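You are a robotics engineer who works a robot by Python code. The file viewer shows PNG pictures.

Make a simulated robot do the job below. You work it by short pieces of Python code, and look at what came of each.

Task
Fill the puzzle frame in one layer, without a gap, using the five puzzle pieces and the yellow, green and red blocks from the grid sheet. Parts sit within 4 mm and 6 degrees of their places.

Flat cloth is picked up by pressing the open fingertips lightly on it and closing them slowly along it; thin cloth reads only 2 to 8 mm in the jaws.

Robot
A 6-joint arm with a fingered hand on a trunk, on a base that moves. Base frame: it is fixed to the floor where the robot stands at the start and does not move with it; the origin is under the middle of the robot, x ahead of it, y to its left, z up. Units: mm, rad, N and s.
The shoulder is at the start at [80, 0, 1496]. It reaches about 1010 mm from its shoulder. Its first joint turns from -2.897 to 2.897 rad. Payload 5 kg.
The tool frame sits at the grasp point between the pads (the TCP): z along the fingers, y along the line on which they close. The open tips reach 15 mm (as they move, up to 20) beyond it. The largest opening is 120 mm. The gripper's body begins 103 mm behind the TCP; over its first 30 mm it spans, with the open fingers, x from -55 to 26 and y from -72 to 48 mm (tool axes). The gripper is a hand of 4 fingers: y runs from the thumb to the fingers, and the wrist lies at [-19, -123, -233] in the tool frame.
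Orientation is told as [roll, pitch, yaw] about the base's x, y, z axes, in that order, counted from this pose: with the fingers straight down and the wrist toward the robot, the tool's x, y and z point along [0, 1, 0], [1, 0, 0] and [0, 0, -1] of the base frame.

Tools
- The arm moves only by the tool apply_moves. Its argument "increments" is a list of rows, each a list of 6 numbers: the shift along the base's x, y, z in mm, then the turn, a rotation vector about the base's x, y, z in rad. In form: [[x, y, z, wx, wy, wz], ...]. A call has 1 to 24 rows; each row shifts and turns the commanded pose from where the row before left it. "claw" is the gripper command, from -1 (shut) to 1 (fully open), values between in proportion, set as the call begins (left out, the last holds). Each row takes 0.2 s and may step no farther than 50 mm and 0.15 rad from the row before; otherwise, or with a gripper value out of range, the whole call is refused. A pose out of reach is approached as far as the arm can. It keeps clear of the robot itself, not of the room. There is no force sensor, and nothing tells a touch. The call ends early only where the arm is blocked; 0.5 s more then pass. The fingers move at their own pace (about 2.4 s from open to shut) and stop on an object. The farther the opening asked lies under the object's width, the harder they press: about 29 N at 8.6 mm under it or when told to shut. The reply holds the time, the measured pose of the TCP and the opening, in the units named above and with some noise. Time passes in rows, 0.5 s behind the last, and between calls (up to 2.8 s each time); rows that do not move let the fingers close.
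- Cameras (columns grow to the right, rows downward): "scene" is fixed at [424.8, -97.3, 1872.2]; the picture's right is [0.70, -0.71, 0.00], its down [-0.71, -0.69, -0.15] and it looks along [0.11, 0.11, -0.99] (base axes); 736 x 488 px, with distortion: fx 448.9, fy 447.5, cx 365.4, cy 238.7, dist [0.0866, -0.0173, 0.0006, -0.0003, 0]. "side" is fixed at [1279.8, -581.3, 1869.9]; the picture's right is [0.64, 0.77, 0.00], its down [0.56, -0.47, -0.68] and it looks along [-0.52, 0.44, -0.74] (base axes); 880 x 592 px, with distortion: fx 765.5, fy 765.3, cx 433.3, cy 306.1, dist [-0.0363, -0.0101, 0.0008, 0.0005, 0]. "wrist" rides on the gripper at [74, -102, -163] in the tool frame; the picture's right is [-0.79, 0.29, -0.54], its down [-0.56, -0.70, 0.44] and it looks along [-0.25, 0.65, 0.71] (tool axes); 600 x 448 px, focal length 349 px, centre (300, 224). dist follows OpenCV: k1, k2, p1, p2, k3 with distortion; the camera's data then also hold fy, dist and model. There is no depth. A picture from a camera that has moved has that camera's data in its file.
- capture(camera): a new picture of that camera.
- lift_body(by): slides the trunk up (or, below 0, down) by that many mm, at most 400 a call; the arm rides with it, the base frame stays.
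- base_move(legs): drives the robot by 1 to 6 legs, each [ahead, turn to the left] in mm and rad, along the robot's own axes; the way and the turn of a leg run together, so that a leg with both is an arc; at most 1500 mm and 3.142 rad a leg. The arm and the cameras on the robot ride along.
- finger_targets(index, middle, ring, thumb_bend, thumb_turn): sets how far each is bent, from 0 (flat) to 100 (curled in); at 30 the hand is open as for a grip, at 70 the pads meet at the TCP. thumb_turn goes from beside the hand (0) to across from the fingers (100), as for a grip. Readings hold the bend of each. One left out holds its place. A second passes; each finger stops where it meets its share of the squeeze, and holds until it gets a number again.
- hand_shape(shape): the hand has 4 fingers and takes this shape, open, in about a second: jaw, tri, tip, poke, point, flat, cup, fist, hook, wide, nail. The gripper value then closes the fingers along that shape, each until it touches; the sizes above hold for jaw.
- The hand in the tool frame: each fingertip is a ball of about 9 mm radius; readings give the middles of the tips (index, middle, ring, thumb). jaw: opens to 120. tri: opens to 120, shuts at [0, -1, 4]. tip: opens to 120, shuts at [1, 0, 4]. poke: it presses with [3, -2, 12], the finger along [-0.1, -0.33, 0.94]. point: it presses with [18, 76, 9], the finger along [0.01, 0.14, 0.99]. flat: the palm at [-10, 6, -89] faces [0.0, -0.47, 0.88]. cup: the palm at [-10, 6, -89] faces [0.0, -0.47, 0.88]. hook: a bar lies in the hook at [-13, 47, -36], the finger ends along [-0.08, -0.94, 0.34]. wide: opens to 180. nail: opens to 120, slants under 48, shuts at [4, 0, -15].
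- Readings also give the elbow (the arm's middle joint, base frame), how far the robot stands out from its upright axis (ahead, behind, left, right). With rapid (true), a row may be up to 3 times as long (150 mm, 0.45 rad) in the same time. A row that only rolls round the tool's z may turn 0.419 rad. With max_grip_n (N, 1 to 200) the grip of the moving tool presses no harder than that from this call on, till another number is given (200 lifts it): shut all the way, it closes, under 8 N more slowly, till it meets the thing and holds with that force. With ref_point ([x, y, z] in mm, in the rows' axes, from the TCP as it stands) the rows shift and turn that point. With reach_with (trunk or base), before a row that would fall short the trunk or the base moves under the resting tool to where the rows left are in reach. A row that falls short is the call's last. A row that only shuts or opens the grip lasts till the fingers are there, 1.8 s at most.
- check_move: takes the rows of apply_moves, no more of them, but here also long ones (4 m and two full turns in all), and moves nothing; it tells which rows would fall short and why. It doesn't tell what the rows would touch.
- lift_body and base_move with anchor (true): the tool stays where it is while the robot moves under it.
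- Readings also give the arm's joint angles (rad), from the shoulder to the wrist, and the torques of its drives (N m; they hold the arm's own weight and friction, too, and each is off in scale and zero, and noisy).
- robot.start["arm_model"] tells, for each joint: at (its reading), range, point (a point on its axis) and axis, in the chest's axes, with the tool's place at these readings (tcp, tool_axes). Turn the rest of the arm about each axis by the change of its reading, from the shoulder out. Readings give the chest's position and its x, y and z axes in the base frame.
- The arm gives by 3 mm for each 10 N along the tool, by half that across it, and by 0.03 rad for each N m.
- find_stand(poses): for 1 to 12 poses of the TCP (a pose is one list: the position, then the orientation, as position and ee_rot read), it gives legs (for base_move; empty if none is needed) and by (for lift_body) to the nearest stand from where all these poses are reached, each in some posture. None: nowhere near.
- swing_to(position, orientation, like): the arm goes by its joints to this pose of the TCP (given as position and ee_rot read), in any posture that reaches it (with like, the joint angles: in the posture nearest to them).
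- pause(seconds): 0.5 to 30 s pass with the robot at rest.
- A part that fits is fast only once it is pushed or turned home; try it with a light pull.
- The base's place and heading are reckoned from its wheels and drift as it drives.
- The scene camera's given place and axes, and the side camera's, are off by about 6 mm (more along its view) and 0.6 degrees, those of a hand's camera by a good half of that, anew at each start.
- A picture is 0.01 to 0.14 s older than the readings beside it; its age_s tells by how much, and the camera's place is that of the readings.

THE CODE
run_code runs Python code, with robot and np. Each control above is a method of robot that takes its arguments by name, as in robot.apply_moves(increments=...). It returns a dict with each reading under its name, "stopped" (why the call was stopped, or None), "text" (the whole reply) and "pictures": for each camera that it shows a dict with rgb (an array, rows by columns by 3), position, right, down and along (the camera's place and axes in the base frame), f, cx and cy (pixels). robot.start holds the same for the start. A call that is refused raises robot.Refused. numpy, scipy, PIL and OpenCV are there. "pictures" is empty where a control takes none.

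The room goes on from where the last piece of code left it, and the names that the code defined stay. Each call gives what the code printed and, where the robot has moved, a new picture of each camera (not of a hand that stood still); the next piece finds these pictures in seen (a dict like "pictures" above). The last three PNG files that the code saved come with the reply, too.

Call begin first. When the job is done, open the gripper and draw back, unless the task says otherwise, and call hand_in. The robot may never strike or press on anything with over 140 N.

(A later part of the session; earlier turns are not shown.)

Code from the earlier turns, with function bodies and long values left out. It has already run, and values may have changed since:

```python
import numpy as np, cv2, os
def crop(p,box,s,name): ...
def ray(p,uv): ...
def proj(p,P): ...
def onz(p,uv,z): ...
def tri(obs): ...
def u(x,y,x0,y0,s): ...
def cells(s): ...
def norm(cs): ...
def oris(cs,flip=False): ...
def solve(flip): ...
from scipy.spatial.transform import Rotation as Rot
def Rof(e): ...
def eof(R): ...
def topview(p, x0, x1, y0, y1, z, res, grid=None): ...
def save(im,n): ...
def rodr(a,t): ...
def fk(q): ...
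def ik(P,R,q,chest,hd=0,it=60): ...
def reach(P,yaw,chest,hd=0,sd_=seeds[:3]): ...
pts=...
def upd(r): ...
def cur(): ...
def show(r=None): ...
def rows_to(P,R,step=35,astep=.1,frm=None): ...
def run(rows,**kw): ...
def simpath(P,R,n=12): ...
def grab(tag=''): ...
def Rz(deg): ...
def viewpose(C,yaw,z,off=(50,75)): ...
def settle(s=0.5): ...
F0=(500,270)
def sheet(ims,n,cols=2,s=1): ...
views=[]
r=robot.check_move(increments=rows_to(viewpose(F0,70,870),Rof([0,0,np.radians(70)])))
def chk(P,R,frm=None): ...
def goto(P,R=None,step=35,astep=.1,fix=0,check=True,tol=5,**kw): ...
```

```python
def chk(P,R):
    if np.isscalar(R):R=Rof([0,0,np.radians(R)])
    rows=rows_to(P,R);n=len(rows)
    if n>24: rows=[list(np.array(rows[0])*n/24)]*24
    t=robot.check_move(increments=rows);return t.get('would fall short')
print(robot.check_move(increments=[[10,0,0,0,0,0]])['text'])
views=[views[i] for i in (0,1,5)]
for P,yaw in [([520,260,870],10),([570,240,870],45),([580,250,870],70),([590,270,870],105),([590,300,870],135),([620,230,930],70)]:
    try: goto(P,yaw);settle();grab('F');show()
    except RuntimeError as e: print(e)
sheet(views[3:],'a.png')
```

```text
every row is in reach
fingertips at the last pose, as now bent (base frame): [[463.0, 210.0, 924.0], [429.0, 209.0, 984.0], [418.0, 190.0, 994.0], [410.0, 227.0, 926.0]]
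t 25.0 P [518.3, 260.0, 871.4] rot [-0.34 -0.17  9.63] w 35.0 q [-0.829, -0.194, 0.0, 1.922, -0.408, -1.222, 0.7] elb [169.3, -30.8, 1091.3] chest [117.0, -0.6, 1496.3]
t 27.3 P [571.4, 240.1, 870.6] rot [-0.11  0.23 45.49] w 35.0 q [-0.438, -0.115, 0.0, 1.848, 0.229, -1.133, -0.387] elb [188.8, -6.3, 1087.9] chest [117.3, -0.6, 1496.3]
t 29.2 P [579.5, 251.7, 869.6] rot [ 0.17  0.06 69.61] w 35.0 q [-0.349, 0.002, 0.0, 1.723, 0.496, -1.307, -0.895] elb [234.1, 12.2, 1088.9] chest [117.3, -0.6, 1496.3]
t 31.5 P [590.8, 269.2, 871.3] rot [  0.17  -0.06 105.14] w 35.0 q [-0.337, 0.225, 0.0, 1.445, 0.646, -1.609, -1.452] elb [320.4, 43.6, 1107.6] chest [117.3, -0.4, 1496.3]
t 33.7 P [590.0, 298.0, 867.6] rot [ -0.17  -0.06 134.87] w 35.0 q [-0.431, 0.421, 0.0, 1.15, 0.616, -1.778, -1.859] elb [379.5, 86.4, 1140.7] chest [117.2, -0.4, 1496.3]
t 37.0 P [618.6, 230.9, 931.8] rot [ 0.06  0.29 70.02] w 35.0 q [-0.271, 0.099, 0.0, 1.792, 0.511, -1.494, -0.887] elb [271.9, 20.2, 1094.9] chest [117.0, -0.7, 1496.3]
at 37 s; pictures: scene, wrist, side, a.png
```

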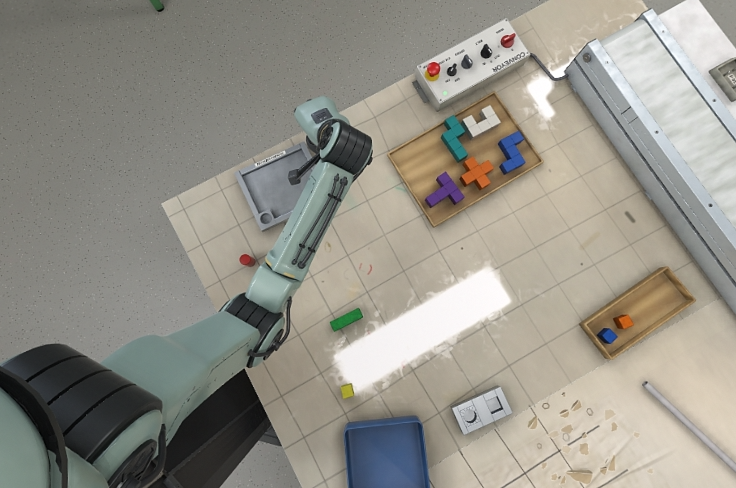

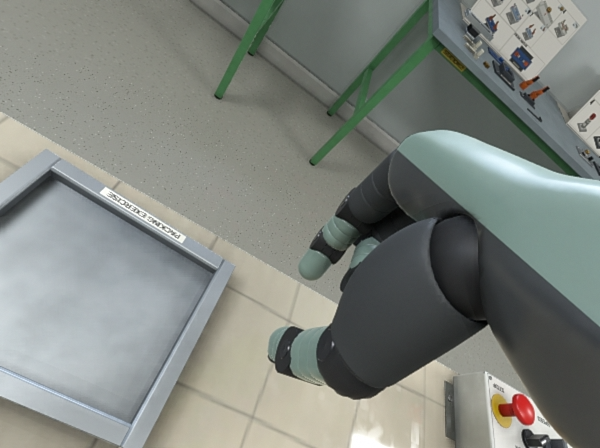

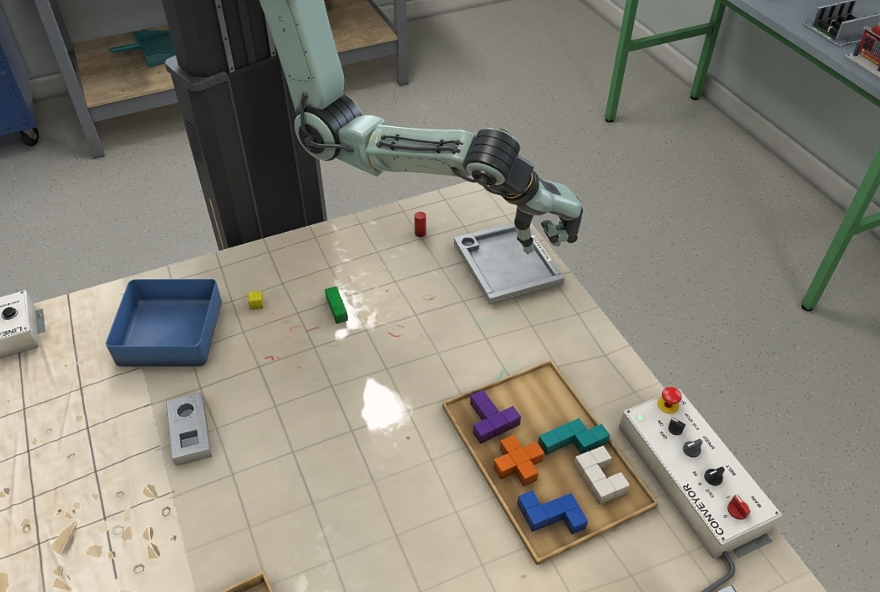

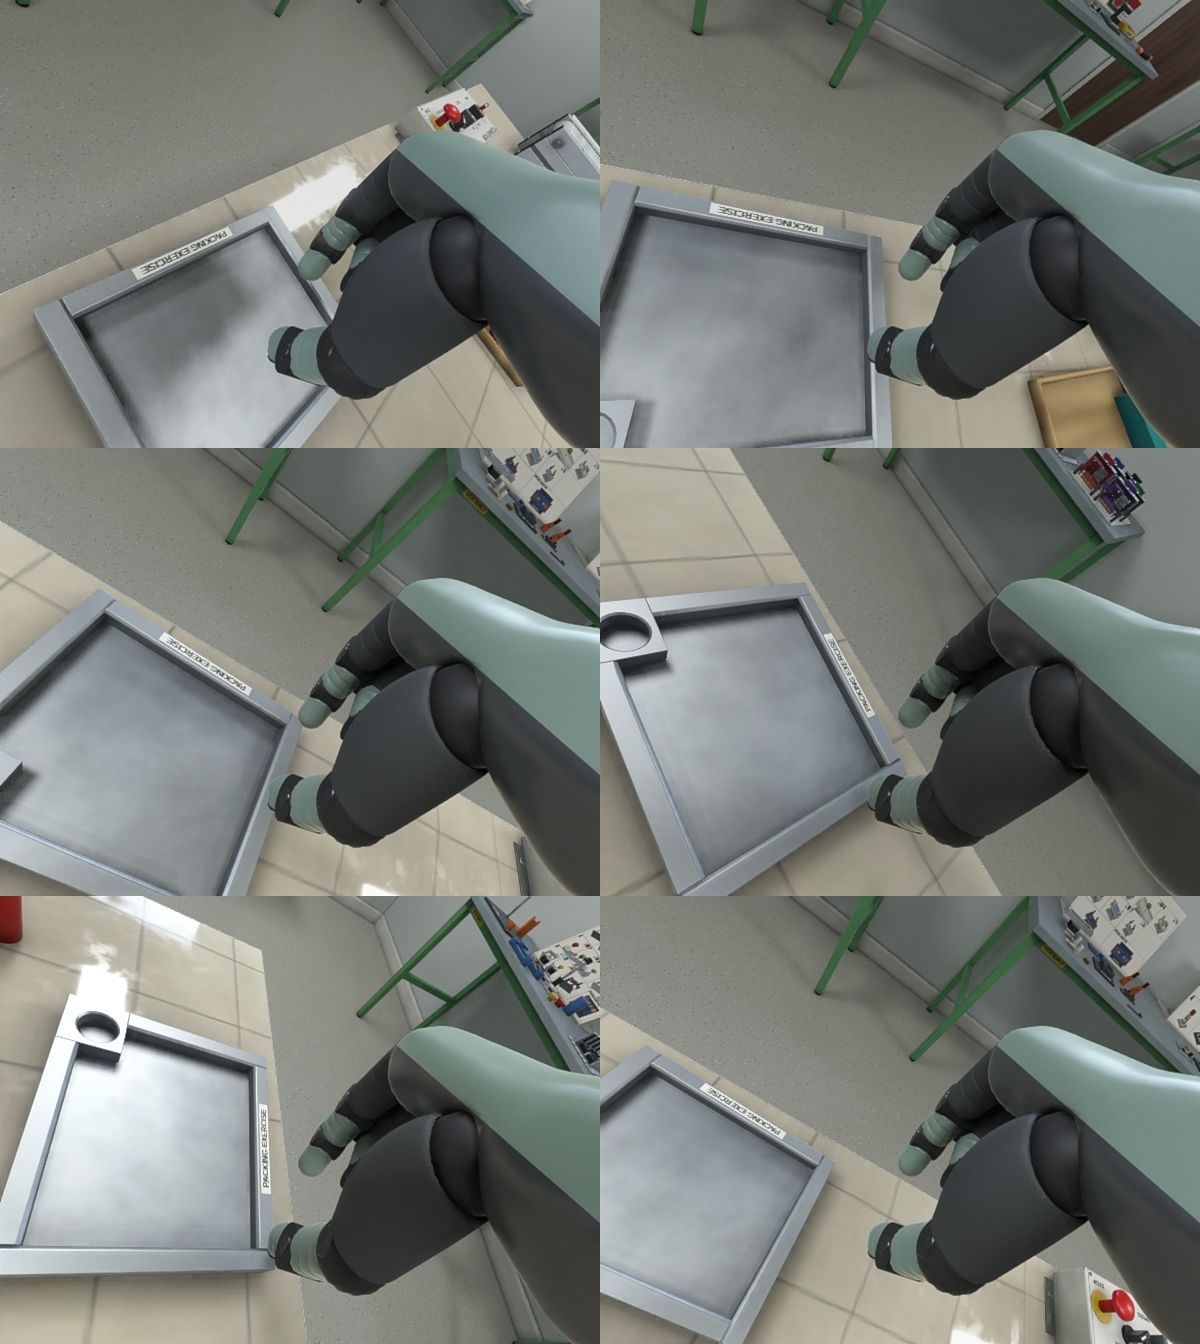

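```python
obs={'A':{0:(10,254),2:(18,284),3:(33,311),4:(14,182),5:(101,141),6:(205,135),7:(265,162),8:(45,150)},
'B':{0:(179,96),2:(166,137),3:(272,208),4:(282,238),5:(300,268),6:(306,324),8:(235,266)},
'C':{0:(316,200),2:(288,227)},'D':{0:(246,378),2:(218,386),7:(70,99)}}
for k,o in obs.items():
    X,e=tri([(views[i],np.array(uv)) for i,uv in o.items()]);print(k,X,np.array(e).tolist())
for v in views:
    P,R=v['tcp'];print(R.T@(v['position']-P),R.T@v['right'],R.T@v['along'],v['f'])
crop(views[0],(150,270,290,400),7,'a.png')
crop(views[7],(30,80,170,200),7,'b.png')
crop(views[5],(40,120,200,240),7,'c.png')
```

```text
A [450.331 364.716 799.232] [[-2.2, -9.0], [-2.1, -7.5], [-1.7, -3.3], [-3.6, -1.9], [-5.4, 1.0], [-5.7, 0.6], [-4.1, 0.3], [-0.8, -1.3]]
B [622.927 301.422 802.686] [[0.3, -4.7], [-1.1, -4.7], [-0.5, -2.6], [-3.4, 0.3], [0.2, 5.4], [-4.9, 0.2], [-3.4, -0.4]]
C [559.442 154.378 803.911] [[0.5, 0.7], [-0.5, -0.6]]
D [394.415 215.158 798.992] [[-1.2, -1.8], [-4.5, -2.0], [-7.6, -4.7]]
[  73.79  -101.369 -161.951] [-0.789  0.29  -0.542] [-0.251  0.653  0.715] 349.4
[  74.17  -101.89  -163.182] [-0.789  0.289 -0.543] [-0.252  0.653  0.714] 349.4
[  73.464 -102.84  -162.733] [-0.788  0.29  -0.543] [-0.252  0.653  0.714] 349.4
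[  73.145  -99.226 -162.04 ] [-0.79   0.288 -0.541] [-0.251  0.652  0.715] 349.4
[  74.438 -101.337 -161.945] [-0.791  0.287 -0.541] [-0.253  0.652  0.715] 349.4
[  74.411 -102.097 -162.675] [-0.789  0.289 -0.543] [-0.252  0.653  0.714] 349.4
[  74.151 -101.737 -161.48 ] [-0.789  0.289 -0.543] [-0.252  0.654  0.714] 349.4
[  73.396 -100.55  -162.822] [-0.789  0.289 -0.542] [-0.252  0.652  0.715] 349.4
[  74.437 -102.625 -161.615] [-0.788  0.289 -0.543] [-0.251  0.654  0.714] 349.4
at 37 s; pictures: a.png, b.png, c.png
```

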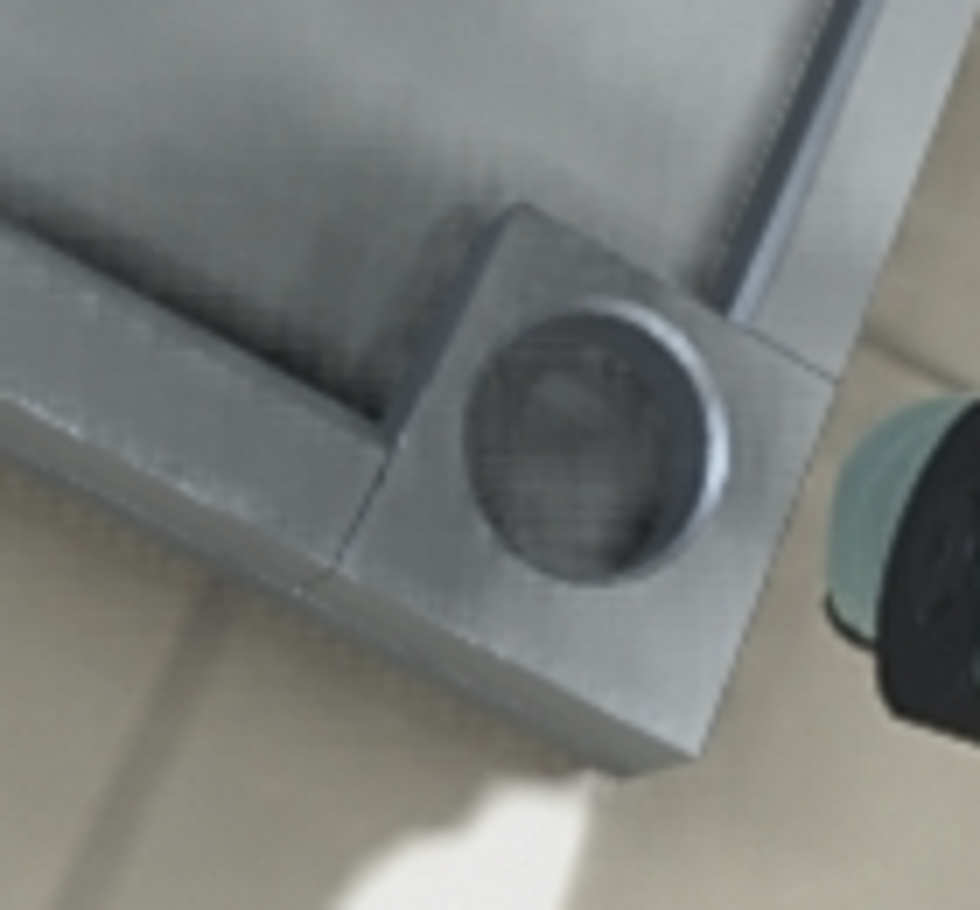

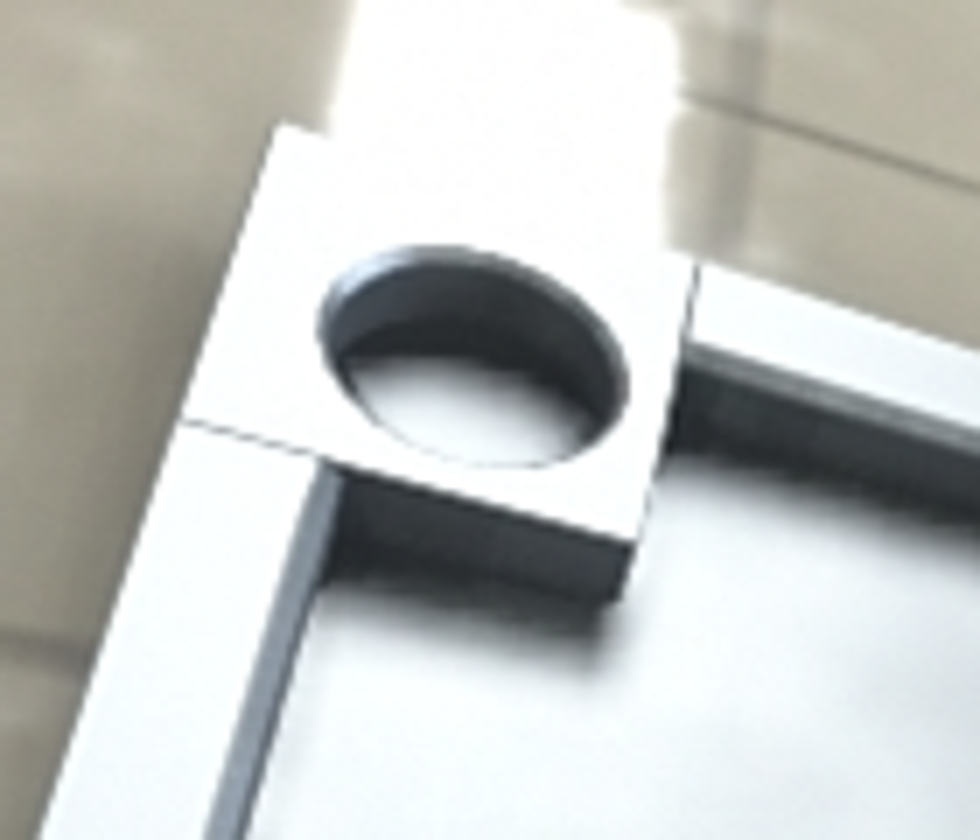

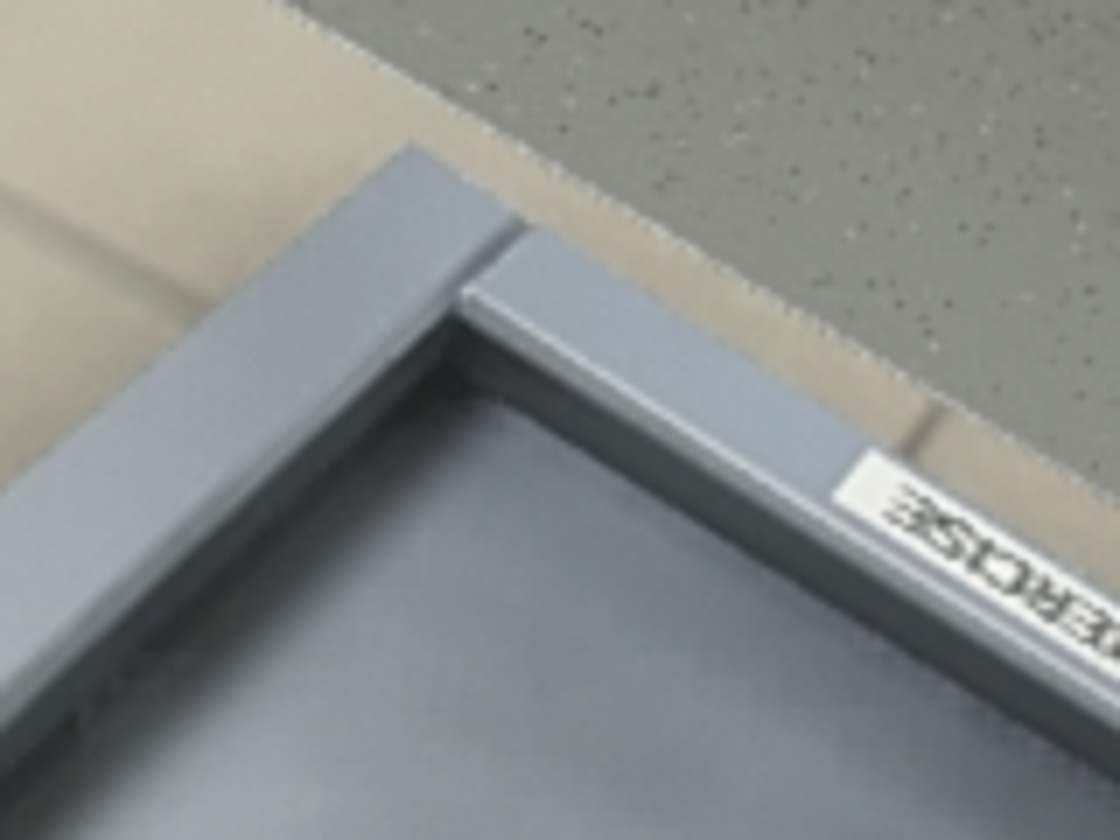

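```python
from scipy.optimize import least_squares
from scipy.ndimage import map_coordinates
def camR(p): 
    M=np.stack([p['right'],p['down'],p['along']],1);U_,_,V_=np.linalg.svd(M);return U_@V_
def mkcam(p,pos,R):
    c=dict(p);c['position']=pos;c['right'],c['down'],c['along']=R.T;return c
def adj(p,d):  # d: shift (cam axes), rotvec (cam axes)
    R=camR(p);return mkcam(p,p['position']+R@d[:3],R@Rot.from_rotvec(d[3:6]).as_matrix())
# hand mask from variation across views
def handmask_poly():
    m=np.zeros((448,600),np.uint8)
    cv2.fillPoly(m,[np.array([(600,172),(520,160),(450,126),(410,126),(380,160),(345,195),(312,235),(293,265),(300,285),(325,282),(340,262),(335,300),(325,322),(285,320),(263,340),(265,365),(285,378),(325,392),(350,404),(385,398),(485,332),(510,390),(555,448),(600,448)])],1)
    return m>0
HM=handmask_poly()
def edge_search(c,P,Tn,k,mask=None,minw=4,sig=None,pol=None):
    uv=proj(c,P);uv2=proj(c,P+Tn*.5);t=uv2-uv;t/=np.linalg.norm(t,axis=1,keepdims=True)+1e-9;n=np.stack([-t[:,1],t[:,0]],1)
    H,W=c['rgb'].shape[:2]
    ok=(uv[:,0]>k+3)&(uv[:,0]<W-k-4)&(uv[:,1]>k+3)&(uv[:,1]<H-k-4)&((P-c['position'])@c['along']>20)
    if mask is not None:
        ii=np.clip(np.round(uv).astype(int),0,[W-1,H-1]);ok&=~mask[ii[:,1],ii[:,0]]
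    s=np.arange(-k-1,k+1.01,.25)
    pts_=uv[:,None,None,:]+s[None,:,None,None]*n[:,None,None,:]+np.array([-1.5,-.5,.5,1.5])[None,None,:,None]*t[:,None,None,:]
    img=c['rgb'].astype(np.float32)
    prof=np.stack([map_coordinates(img[...,ch],[pts_[...,1],pts_[...,0]],order=1,mode='nearest').mean(2) for ch in range(3)],-1)
    from scipy.ndimage import gaussian_filter1d
    g=gaussian_filter1d(prof,2.5,axis=1,order=1)*4
    G=np.linalg.norm(g,axis=2)
    Wt=G*np.exp(-.5*(s/(sig or k))**2);Wt[:,:4]=0;Wt[:,-4:]=0
    pk=np.zeros_like(G,bool);pk[:,1:-1]=(G[:,1:-1]>=G[:,:-2])&(G[:,1:-1]>=G[:,2:]);Wt=Wt*pk
    j=Wt.argmax(1);i=np.arange(len(j));ok&=Wt[i,j]>0;j=np.clip(j,1,len(s)-2)
    a,b,d=G[i,j-1],G[i,j],G[i,j+1];off=s[j]+.25*np.clip(.5*(a-d)/(a-2*b+d-1e-9),-1,1)
    ok&=b>minw
    return ok,uv+off[:,None]*n,n,b
def segpts(segs,ds=3,trim=1.5):
    I=[];T=[]
    for i,(a,b) in enumerate(segs):
        L=np.linalg.norm(b-a);m=max(1,int((L-2*trim)/ds))
        for t in (trim+(np.arange(m)+.5)*(L-2*trim)/m)/L: I.append(i);T.append(t)
    return np.array(I),np.array(T)
def segP(segs,I,T): 
    segs=np.asarray(segs);d=segs[I,1]-segs[I,0];return segs[I,0]+d*T[:,None],d/np.linalg.norm(d,axis=1,keepdims=True)
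def overlay(c,segs,box=None,s=3,col=(255,0,0),im=None):
    box=box or (0,0,c['rgb'].shape[1],c['rgb'].shape[0])
    if im is None: im=cv2.resize(c['rgb'][box[1]:box[3],box[0]:box[2]],None,fx=s,fy=s,interpolation=cv2.INTER_CUBIC)
    for a,b in segs:
        if min((a-c['position'])@c['along'],(b-c['position'])@c['along'])<10: continue
        uv=(proj(c,[a,b])-box[:2]+.5)*s-.5
        cv2.line(im,tuple(int(x) for x in uv[0]*16),tuple(int(x) for x in uv[1]*16),col,1,cv2.LINE_AA,4)
    return im
# rough BA with manual corners
def fr(fp,u_,v_,z=0):  # frame coords: origin outer corner D(top), u along columns, v toward row 0
    a=fp[3];return np.array([fp[0]+np.cos(a)*u_-np.sin(a)*v_,fp[1]+np.sin(a)*u_+np.cos(a)*v_,fp[2]+z])
def res0(x):
    fp=x[:6];he=x[6:12];out=[]
    C={'D':fr(fp,0,0),'A':fr(fp,0,fp[5]),'B':fr(fp,fp[4],fp[5]),'C':fr(fp,fp[4],0)}
    for k,o in obs.items():
        for i,uv in o.items(): out+=list(proj(adj(adj(views[i],x[12+6*i:18+6*i]),he),C[k])[0]-uv)
    return np.r_[out,he/np.array([4,4,4,.006,.006,.006]),x[12:]/np.tile([1,1,1,.002,.002,.002],len(views))]
x0=np.r_[394,215,800,np.radians(-20),184,158,np.zeros(6+6*len(views))]
o=least_squares(res0,x0,loss='soft_l1');xb=o.x;print(xb[:12],np.degrees(xb[3]));print(xb[12:].reshape(-1,6));print(o.fun[:40].round(1))
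ims=[]
for i in (0,4,5,7):
    c=adj(adj(views[i],xb[12+6*i:18+6*i]),xb[6:12])
    U_,V_=np.meshgrid(np.arange(-10,195,1/3),np.arange(170,-10,-1/3))
    P=fr(xb,U_.ravel(),V_.ravel(),np.zeros(U_.size)).T
    uv=proj(c,P).reshape(U_.shape+(2,)).astype(np.float32);ims.append(cv2.remap(c['rgb'],uv[...,0],uv[...,1],cv2.INTER_CUBIC))
sheet(ims,'a.png')
```

```text
[393.442 216.411 795.975  -0.342 186.962 160.256  -3.927  -1.039  -1.577  -0.001  -0.002   0.002] -19.580484004296466
[[ 0.606 -0.323 -0.356  0.     0.    -0.001]
 [-0.    -0.     0.    -0.     0.     0.   ]
 [-0.073 -0.501 -0.076  0.001  0.     0.   ]
 [-0.26   0.138  0.044  0.    -0.001 -0.001]
 [-0.606 -0.001  0.227 -0.    -0.001  0.001]
 [ 0.015  1.246 -1.304 -0.001 -0.    -0.   ]
 [-0.777  0.113  0.053 -0.    -0.001 -0.   ]
 [ 0.454 -0.023  0.314 -0.     0.001  0.   ]
 [ 0.357 -0.329  0.566  0.     0.001  0.001]]
[-0.2 -0.6  0.5 -0.2  0.3  0.5  0.3 -0.4 -1.1 -0.2 -0.6  0.4 -0.2  0.5  1.7 -0.4 -0.4  0.9 -0.7  0.1 -0.9 -0.9 -1.7  0.7  1.8  3.2 -0.  -0.3 -0.9  0.2  0.1
 -2.2  0.9 -3.6  1.3  0.6 -0.8  0.7  0.5 -0.4]
at 37 s; pictures: a.png
```

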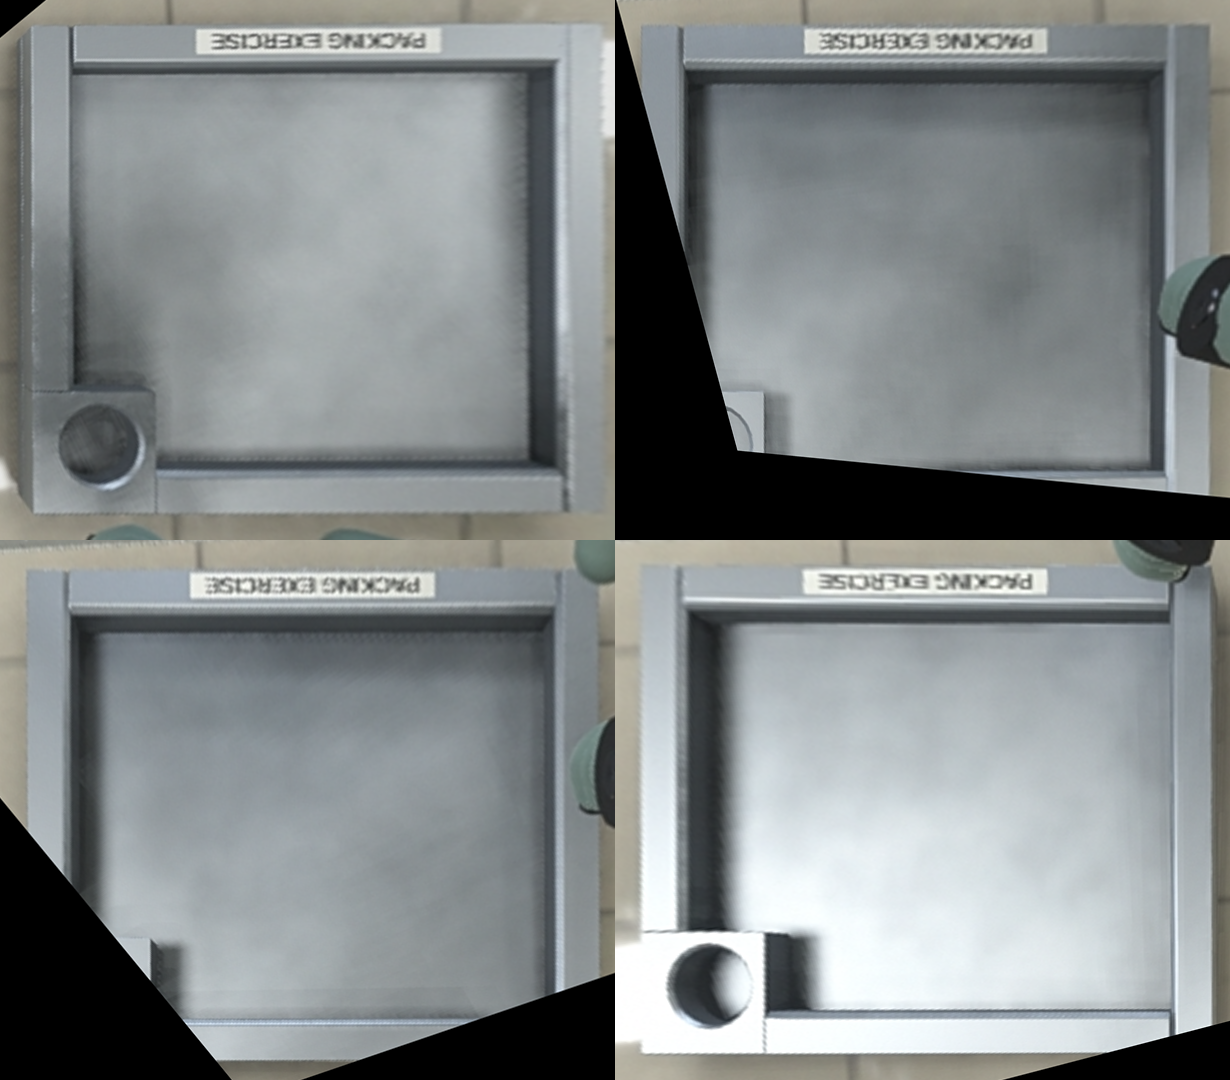

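```python
def frame_segs(fp):
    L,W,l0,l1,m0,m1,bu,bv=fp[4:12];f=lambda u_,v_,z=0:fr(fp,u_,v_,z)
    s=[(f(0,0),f(L,0)),(f(L,0),f(L,W)),(f(L,W),f(0,W)),(f(0,W),f(0,0)),
       (f(l0,m0,.2),f(l1,m0,.2)),(f(l1,m0,.2),f(l1,m1,.2)),(f(l0,m1,.2),f(l0,m0,.2)),
       (f(bu,17),f(bu,bv)),(f(bu,bv),f(17,bv))]
    return np.array(s)
fp=np.r_[xb[:6],54,135,152.5,160.5,41,40]
he=xb[6:12].copy();dv=xb[12:].reshape(-1,6).copy();NV=len(views)
def fitframe(fp,he,dv,ks=(5,3,2,1.5),sp=(1,.002)):
  for k in ks:
    sg=frame_segs(fp);I,T=segpts(sg,2,1);O=[]
    for i,v in enumerate(views[:NV]):
        c=adj(adj(v,dv[i]),he);P,Tn=segP(sg,I,T);ok,uv,n,b=edge_search(c,P,Tn,k,HM)
        O.append((I[ok],T[ok],uv[ok],n[ok],np.minimum(b[ok]/15,1)))
    def res(x):
        sg=frame_segs(x[:12]);out=[]
        for i,(I_,T_,uv,n,w_) in enumerate(O):
            c=adj(adj(views[i],x[18+6*i:24+6*i]),x[12:18]);out.append(((proj(c,segP(sg,I_,T_)[0])-uv)*n).sum(1)*w_)
        return np.r_[np.concatenate(out),.5*x[12:18]/np.array([4,4,4,.006,.006,.006]),.5*x[18:]/np.tile([sp[0]]*3+[sp[1]]*3,NV),(x[9]-x[5]+1)*1]
    o=least_squares(res,np.r_[fp,he,dv.ravel()],loss='soft_l1',f_scale=.3,x_scale='jac')
    fp,he,dv=o.x[:12],o.x[12:18],o.x[18:].reshape(-1,6);n=sum(len(a[0]) for a in O)
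    print(k,n,np.median(np.abs(o.fun[:n])).round(3),fp,he)
  return fp,he,dv
fp,he,dv=fitframe(fp,he,dv)
for i,v in enumerate(views):
    c=adj(v,dv[i]);P,R=v['tcp'];print(i,'world corr',c['position']-v['position'],np.degrees(camR(v)@dv[i,3:]),' in tool',R.T@(c['position']-P))
sheet([overlay(adj(adj(views[i],dv[i]),he),frame_segs(fp),(0,80,340,448),2.2) for i in (0,4,6,7)],'a.png')
```

```text
5 2772 0.193 [394.195 215.682 798.205  -0.34  188.229 160.417  54.07  134.306 151.988 159.416  40.417  40.225] [-3.351 -1.74  -0.821 -0.003 -0.001  0.001]
3 2782 0.162 [395.025 216.103 800.201  -0.34  186.908 159.44   53.733 133.436 150.935 158.44   40.158  39.968] [-2.476 -2.887 -0.292 -0.004 -0.003  0.001]
2 2751 0.147 [394.901 216.044 799.865  -0.34  187.106 159.612  53.784 133.571 151.009 158.612  40.203  40.004] [-2.65  -2.752 -0.357 -0.004 -0.002  0.001]
1.5 2754 0.148 [394.434 215.859 798.943  -0.34  187.504 159.987  53.91  133.848 151.258 158.987  40.277  40.096] [-3.082 -2.655 -0.447 -0.005 -0.002  0.   ]
0 world corr [ 0.147 -0.243  0.586] [ 0.043 -0.029 -0.007]  in tool [  73.611 -101.146 -162.536]
1 world corr [-0.166 -0.843 -1.449] [ 0.181 -0.163  0.054]  in tool [  73.321 -102.049 -161.736]
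2 world corr [ 0.255  0.795 -0.976] [-0.062 -0.196 -0.03 ]  in tool [  74.298 -102.87  -161.756]
3 world corr [-0.646  0.244  0.186] [-0.019  0.01   0.005]  in tool [  73.492  -99.822 -162.23 ]
4 world corr [ 0.088 -0.197 -0.016] [-0.034  0.011  0.055]  in tool [  74.237 -101.416 -161.929]
5 world corr [ 0.213  0.222 -0.323] [-0.081 -0.002 -0.027]  in tool [  74.288 -101.814 -162.353]
6 world corr [-0.515 -0.686 -0.142] [-0.04  -0.053 -0.007]  in tool [  74.827 -102.265 -161.336]
7 world corr [0.071 0.028 0.834] [-0.021 -0.083  0.029]  in tool [  73.323 -100.579 -163.655]
8 world corr [0.384 0.664 0.575] [ 0.019 -0.061 -0.053]  in tool [  74.304 -101.873 -162.194]
at 37 s; pictures: a.png
```

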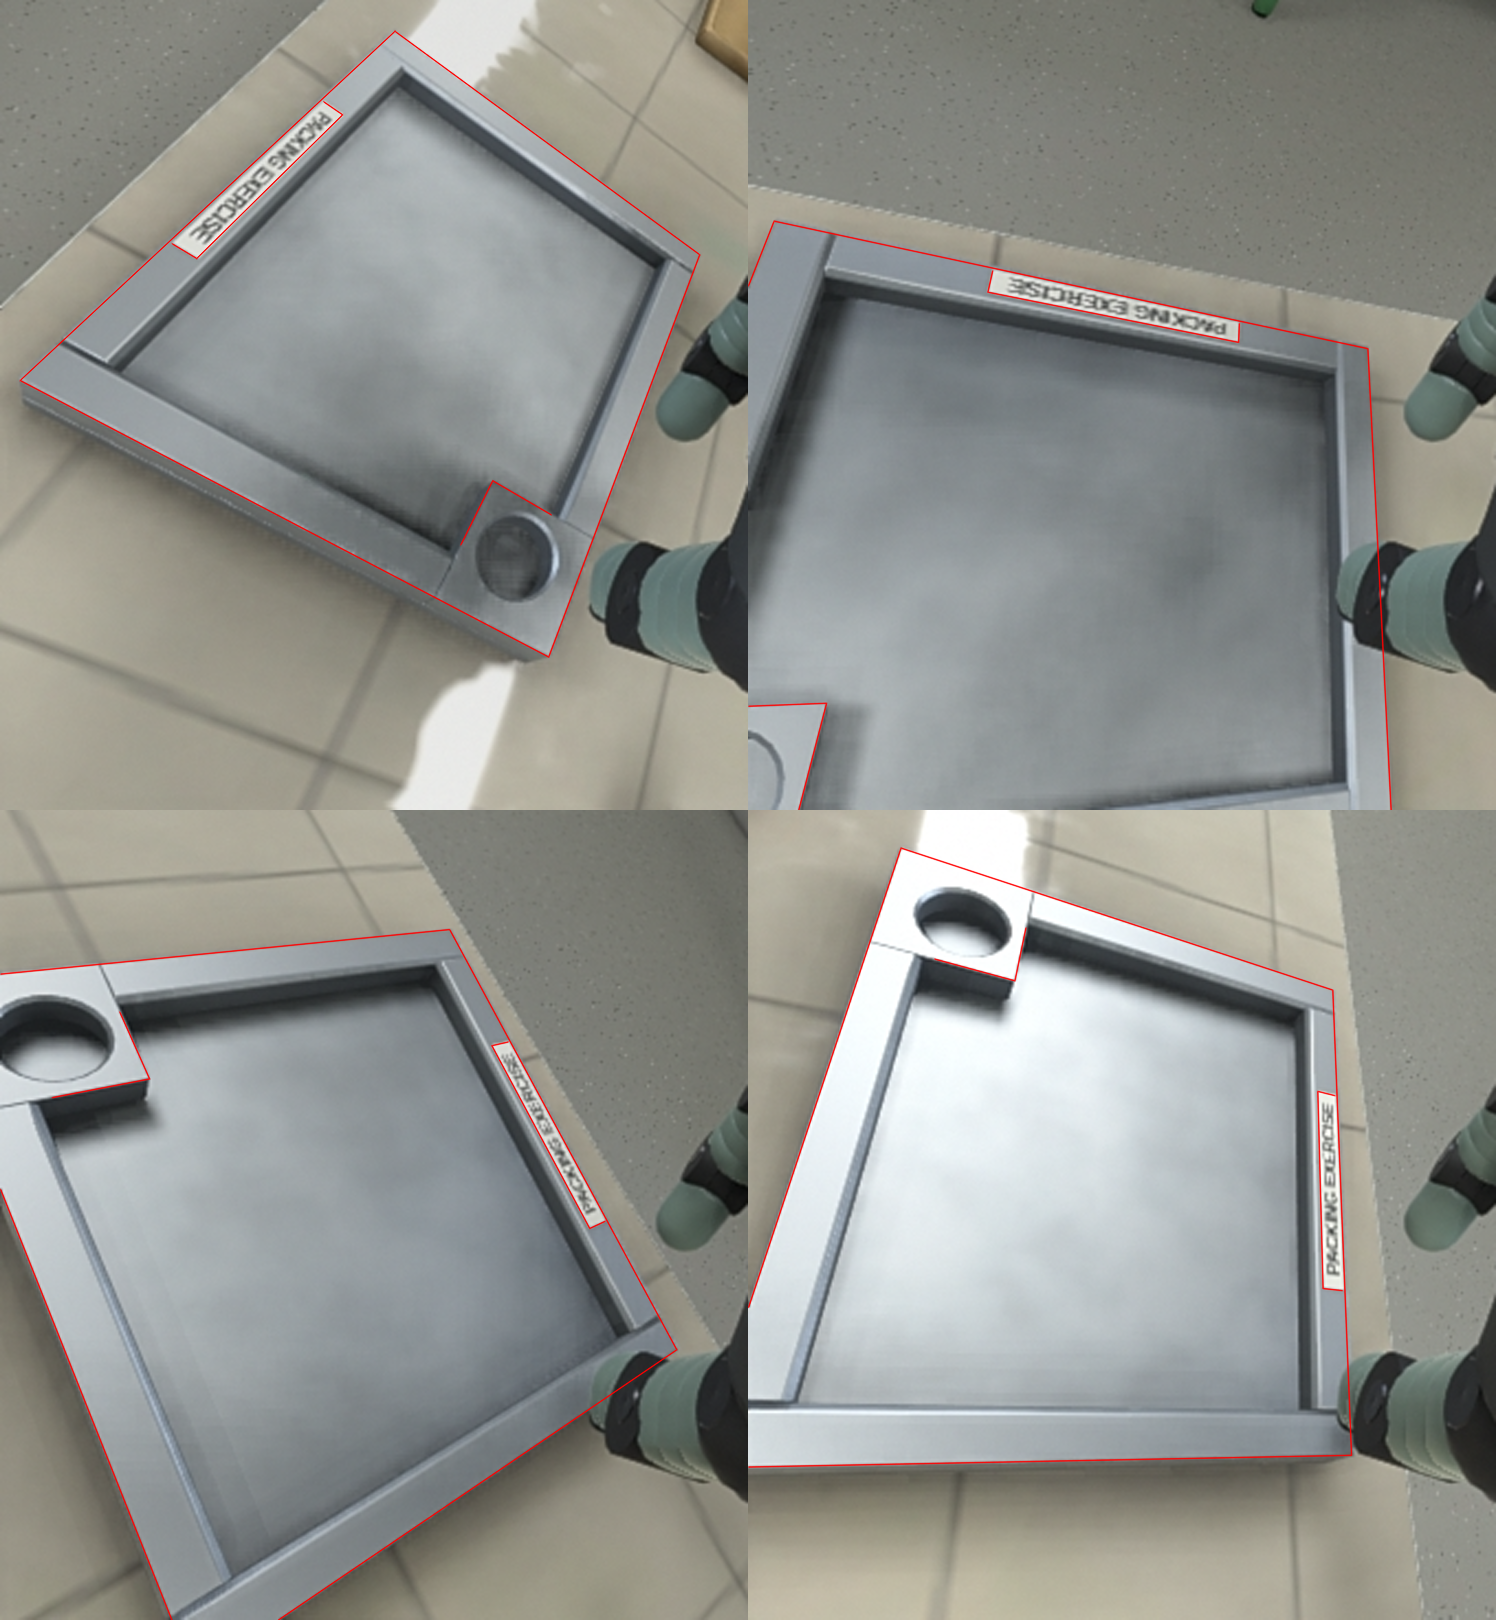

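```python
def locate(v,ks=(5,2.5,1.5),segs=None,sp=(1.2,.002),mask=HM,verbose=False):
    sg=frame_segs(fp) if segs is None else segs;I,T=segpts(sg,2,1);P,Tn=segP(sg,I,T);d=np.zeros(6)
    for k in ks:
        ok,uv,n,b=edge_search(adj(adj(v,d),he),P,Tn,k,mask);w_=np.minimum(b/15,1)
        f=lambda x:np.r_[(((proj(adj(adj(v,x),he),P)-uv)*n).sum(1)*w_)[ok],.5*x/np.array([sp[0]]*3+[sp[1]]*3)]
        o=least_squares(f,d,loss='soft_l1',f_scale=.3,x_scale=[1,1,1,.003,.003,.003]);d=o.x
    c=adj(adj(v,d),he);c['d']=d;c['res']=np.median(np.abs(o.fun[:-6]));return c
CT=np.array([74,-102,-162.5])
goto([560,250,880],70);settle()
for st in [(0,0,0),(20,0,0),(-20,0,0),(0,20,0),(0,-20,0),(0,0,20),(0,0,-20),(1,0,0),(1,0,0),(-1,0,0),(-1,0,0),(0,.5,0),(0,.5,0),(0,0,-1),(0,0,0)]:
    run([list(map(float,st))+[0,0,0]]);settle();v=grab('rep');c=locate(v,sp=(2,.0005));P,R=v['tcp']
    q=np.array(v['r']['joint angles'])
    print(st,'tcp',P,'cam',v['position'],'img',c['position'].round(2),'fk',(fk(q)[0]).round(1),v['r']['chest position'],np.degrees(v['r']['ee_rot']).round(2),round(c['res'],2))
```

```text
(0, 0, 0) tcp [559.9 250.  879.1] cam [ 455.8  179.6 1043.3] img [ 452.31  182.23 1042.69] fk [ 443.   252.1 -614.6] [117.1, -0.6, 1496.3] [-0.11  0.   69.96] 0.15
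(20, 0, 0) tcp [581.6 251.2 881.1] cam [ 476.9  178.7 1043.8] img [ 473.4   181.83 1042.6 ] fk [ 464.   251.3 -614.9] [117.1, -0.6, 1496.3] [-0.11  0.   69.96] 0.17
(-20, 0, 0) tcp [561.5 250.6 878. ] cam [ 456.1  179.2 1042.3] img [ 452.3   182.04 1041.48] fk [ 444.2  251.5 -615.7] [117.4, -0.3, 1496.9] [-0.11  0.   69.96] 0.16
(0, 20, 0) tcp [561.3 269.9 879.9] cam [ 456.5  200.7 1041.9] img [ 452.87  201.29 1041.35] fk [ 443.7  270.8 -616.3] [116.5, -1.6, 1495.7] [-0.11  0.   69.96] 0.26
(0, -20, 0) tcp [561.5 250.2 880.5] cam [ 457.4  180.6 1041.6] img [ 453.71  181.55 1042.1 ] fk [ 444.2  250.9 -615.7] [117.2, -2.1, 1495.1] [-0.11 -0.06 70.02] 0.14
(0, 0, 20) tcp [561.6 250.9 900.2] cam [ 457.6  180.4 1062.1] img [ 453.68  182.41 1061.31] fk [ 444.1  251.5 -596.2] [116.7, -0.2, 1495.9] [-0.11 -0.06 70.02] 0.16
(0, 0, -20) tcp [561.9 250.6 880.5] cam [ 457.6  179.3 1042.9] img [ 452.93  181.16 1041.72] fk [ 444.4  250.9 -615.3] [116.9, -0.1, 1495.9] [-0.11 -0.06 70.02] 0.14
(1, 0, 0) tcp [564.  249.6 880.6] cam [ 458.8  179.2 1042.6] img [ 454.94  181.31 1042.02] fk [ 445.8  250.9 -615.3] [116.8, -0.1, 1495.9] [-0.11 -0.06 70.02] 0.15
(1, 0, 0) tcp [562.2 249.9 879.4] cam [ 459.8  180.  1042.9] img [ 455.39  182.15 1041.82] fk [ 445.9  251.5 -616. ] [116.8, -0.1, 1495.9] [-0.11 -0.06 70.02] 0.16
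(-1, 0, 0) tcp [563.2 250.7 879.5] cam [ 458.5  180.6 1040.7] img [ 454.12  182.33 1041.7 ] fk [ 445.   251.8 -615.7] [116.9, -0.1, 1495.9] [-0.11 -0.06 70.02] 0.17
(-1, 0, 0) tcp [560.9 248.9 879.7] cam [ 457.5  178.  1040.1] img [ 453.7   180.92 1041.2 ] fk [ 444.3  250.8 -616.4] [116.9, -0.1, 1495.9] [-0.11 -0.06 70.02] 0.15
(0, 0.5, 0) tcp [561.8 251.1 879. ] cam [ 456.7  180.9 1041.2] img [ 452.9   182.23 1041.46] fk [ 443.   251.1 -616.5] [116.9, -0.1, 1495.9] [-0.11 -0.06 70.02] 0.14
(0, 0.5, 0) tcp [561.8 251.1 879. ] cam [ 456.7  180.9 1041.2] img [ 452.86  182.29 1041.44] fk [ 444.2  251.6 -615.7] [116.9, -0.1, 1495.9] [-0.11 -0.06 70.02] 0.14
(0, 0, -1) tcp [561.8 250.1 878.9] cam [ 457.2  181.2 1040.9] img [ 453.2   182.14 1040.36] fk [ 443.  251. -618.] [116.9, -0.1, 1495.9] [-0.11 -0.06 70.02] 0.15
(0, 0, 0) tcp [561.8 250.1 878.9] cam [ 457.2  181.2 1040.9] img [ 453.23  182.11 1040.38] fk [ 443.  251. -618.] [116.9, -0.1, 1495.9] [-0.11 -0.06 70.02] 0.14
at 55 s; pictures: scene, wrist, side
```

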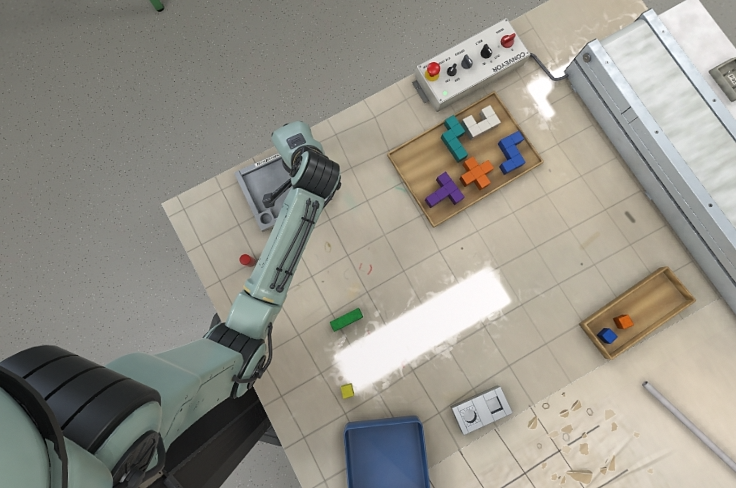

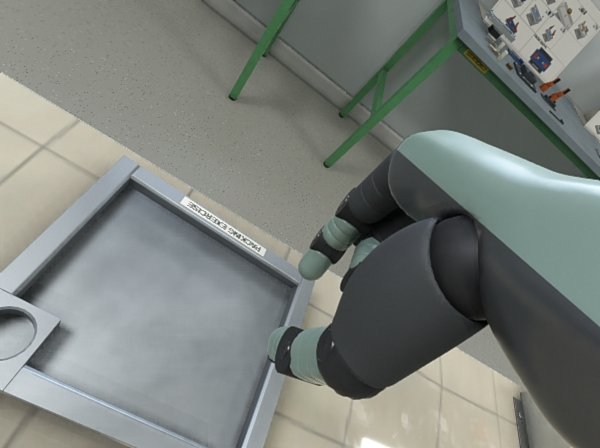

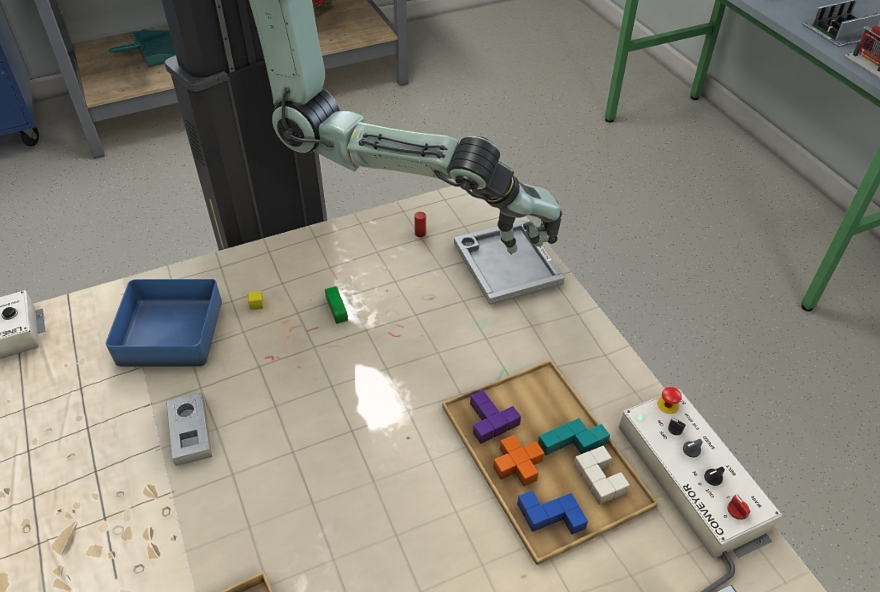

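```python
Rc=np.mean([v['tcp'][1].T@camR(v) for v in views],0);U_,_,V_=np.linalg.svd(Rc);Rc=U_@V_
Tc=np.mean([v['tcp'][1].T@(v['position']-v['tcp'][0]) for v in views],0);print(Tc)
for v in views[NV:]:
    P,R=v['tcp'];v2=mkcam(v,v['position'],R@Rc)
    c=locate(v2,sp=(3,.0001));c2=locate(v2,sp=(3,.01))
    print(np.degrees(Rot.from_matrix(camR(v)@(R@Rc).T).as_rotvec()),c['position'].round(2),round(c['res'],2),'|',c2['position'].round(2),np.degrees(camR(v)@c2['d'][3:]),round(c2['res'],2))
```

```text
[  73.831 -101.603 -162.412]
[0.06  0.018 0.044] [ 452.26  182.41 1042.82] 0.15 | [ 451.74  182.34 1042.53] [ 0.003 -0.156  0.149] 0.16
[ 0.001 -0.04  -0.017] [ 473.59  181.78 1042.61] 0.17 | [ 473.76  182.26 1042.89] [-0.11   0.046 -0.012] 0.17
[ 0.03  -0.113 -0.008] [ 452.91  182.03 1041.72] 0.16 | [ 452.49  182.01 1041.49] [-0.006 -0.132  0.138] 0.15
[ 0.089 -0.127 -0.01 ] [ 453.32  201.66 1041.64] 0.25 | [ 454.22  201.39 1041.8 ] [0.041 0.169 0.095] 0.16
[-0.035 -0.04   0.07 ] [ 453.81  181.41 1042.12] 0.16 | [ 453.62  181.61 1042.1 ] [-0.052 -0.063  0.078] 0.13
[-0.04   0.046  0.063] [ 453.37  182.24 1061.19] 0.15 | [ 453.73  182.6  1061.42] [-0.085  0.061  0.049] 0.16
[ 0.082 -0.084 -0.05 ] [ 453.42  181.33 1041.97] 0.14 | [ 453.29  181.59 1042.01] [-0.066 -0.045  0.06 ] 0.14
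[0.021 0.027 0.018] [ 454.83  181.35 1042.03] 0.16 | [ 454.56  181.62 1042.03] [-0.07  -0.079  0.08 ] 0.16
[ 0.028 -0.023 -0.028] [ 455.63  182.12 1041.9 ] 0.17 | [ 455.29  182.32 1041.83] [-0.054 -0.1    0.102] 0.16
[-0.029 -0.015 -0.072] [ 454.39  182.06 1041.66] 0.16 | [ 454.1   182.31 1041.64] [-0.064 -0.083  0.079] 0.16
[ 0.138 -0.002  0.014] [ 453.75  181.33 1041.45] 0.14 | [ 453.6   181.67 1041.52] [-0.084 -0.054  0.075] 0.15
[ 0.006  0.026 -0.07 ] [ 453.    182.07 1041.42] 0.14 | [ 452.83  182.34 1041.45] [-0.068 -0.054  0.071] 0.14
[ 0.006  0.026 -0.07 ] [ 452.99  182.08 1041.42] 0.15 | [ 452.74  182.4  1041.43] [-0.078 -0.074  0.077] 0.15
[0.024 0.06  0.   ] [ 453.01  182.12 1040.33] 0.15 | [ 452.74  182.43 1040.32] [-0.078 -0.085  0.089] 0.15
[ 0.024  0.065 -0.002] [ 453.    182.11 1040.33] 0.15 | [ 452.91  182.4  1040.38] [-0.074 -0.042  0.081] 0.14
at 55 s; pictures: none, as the robot has not moved
```

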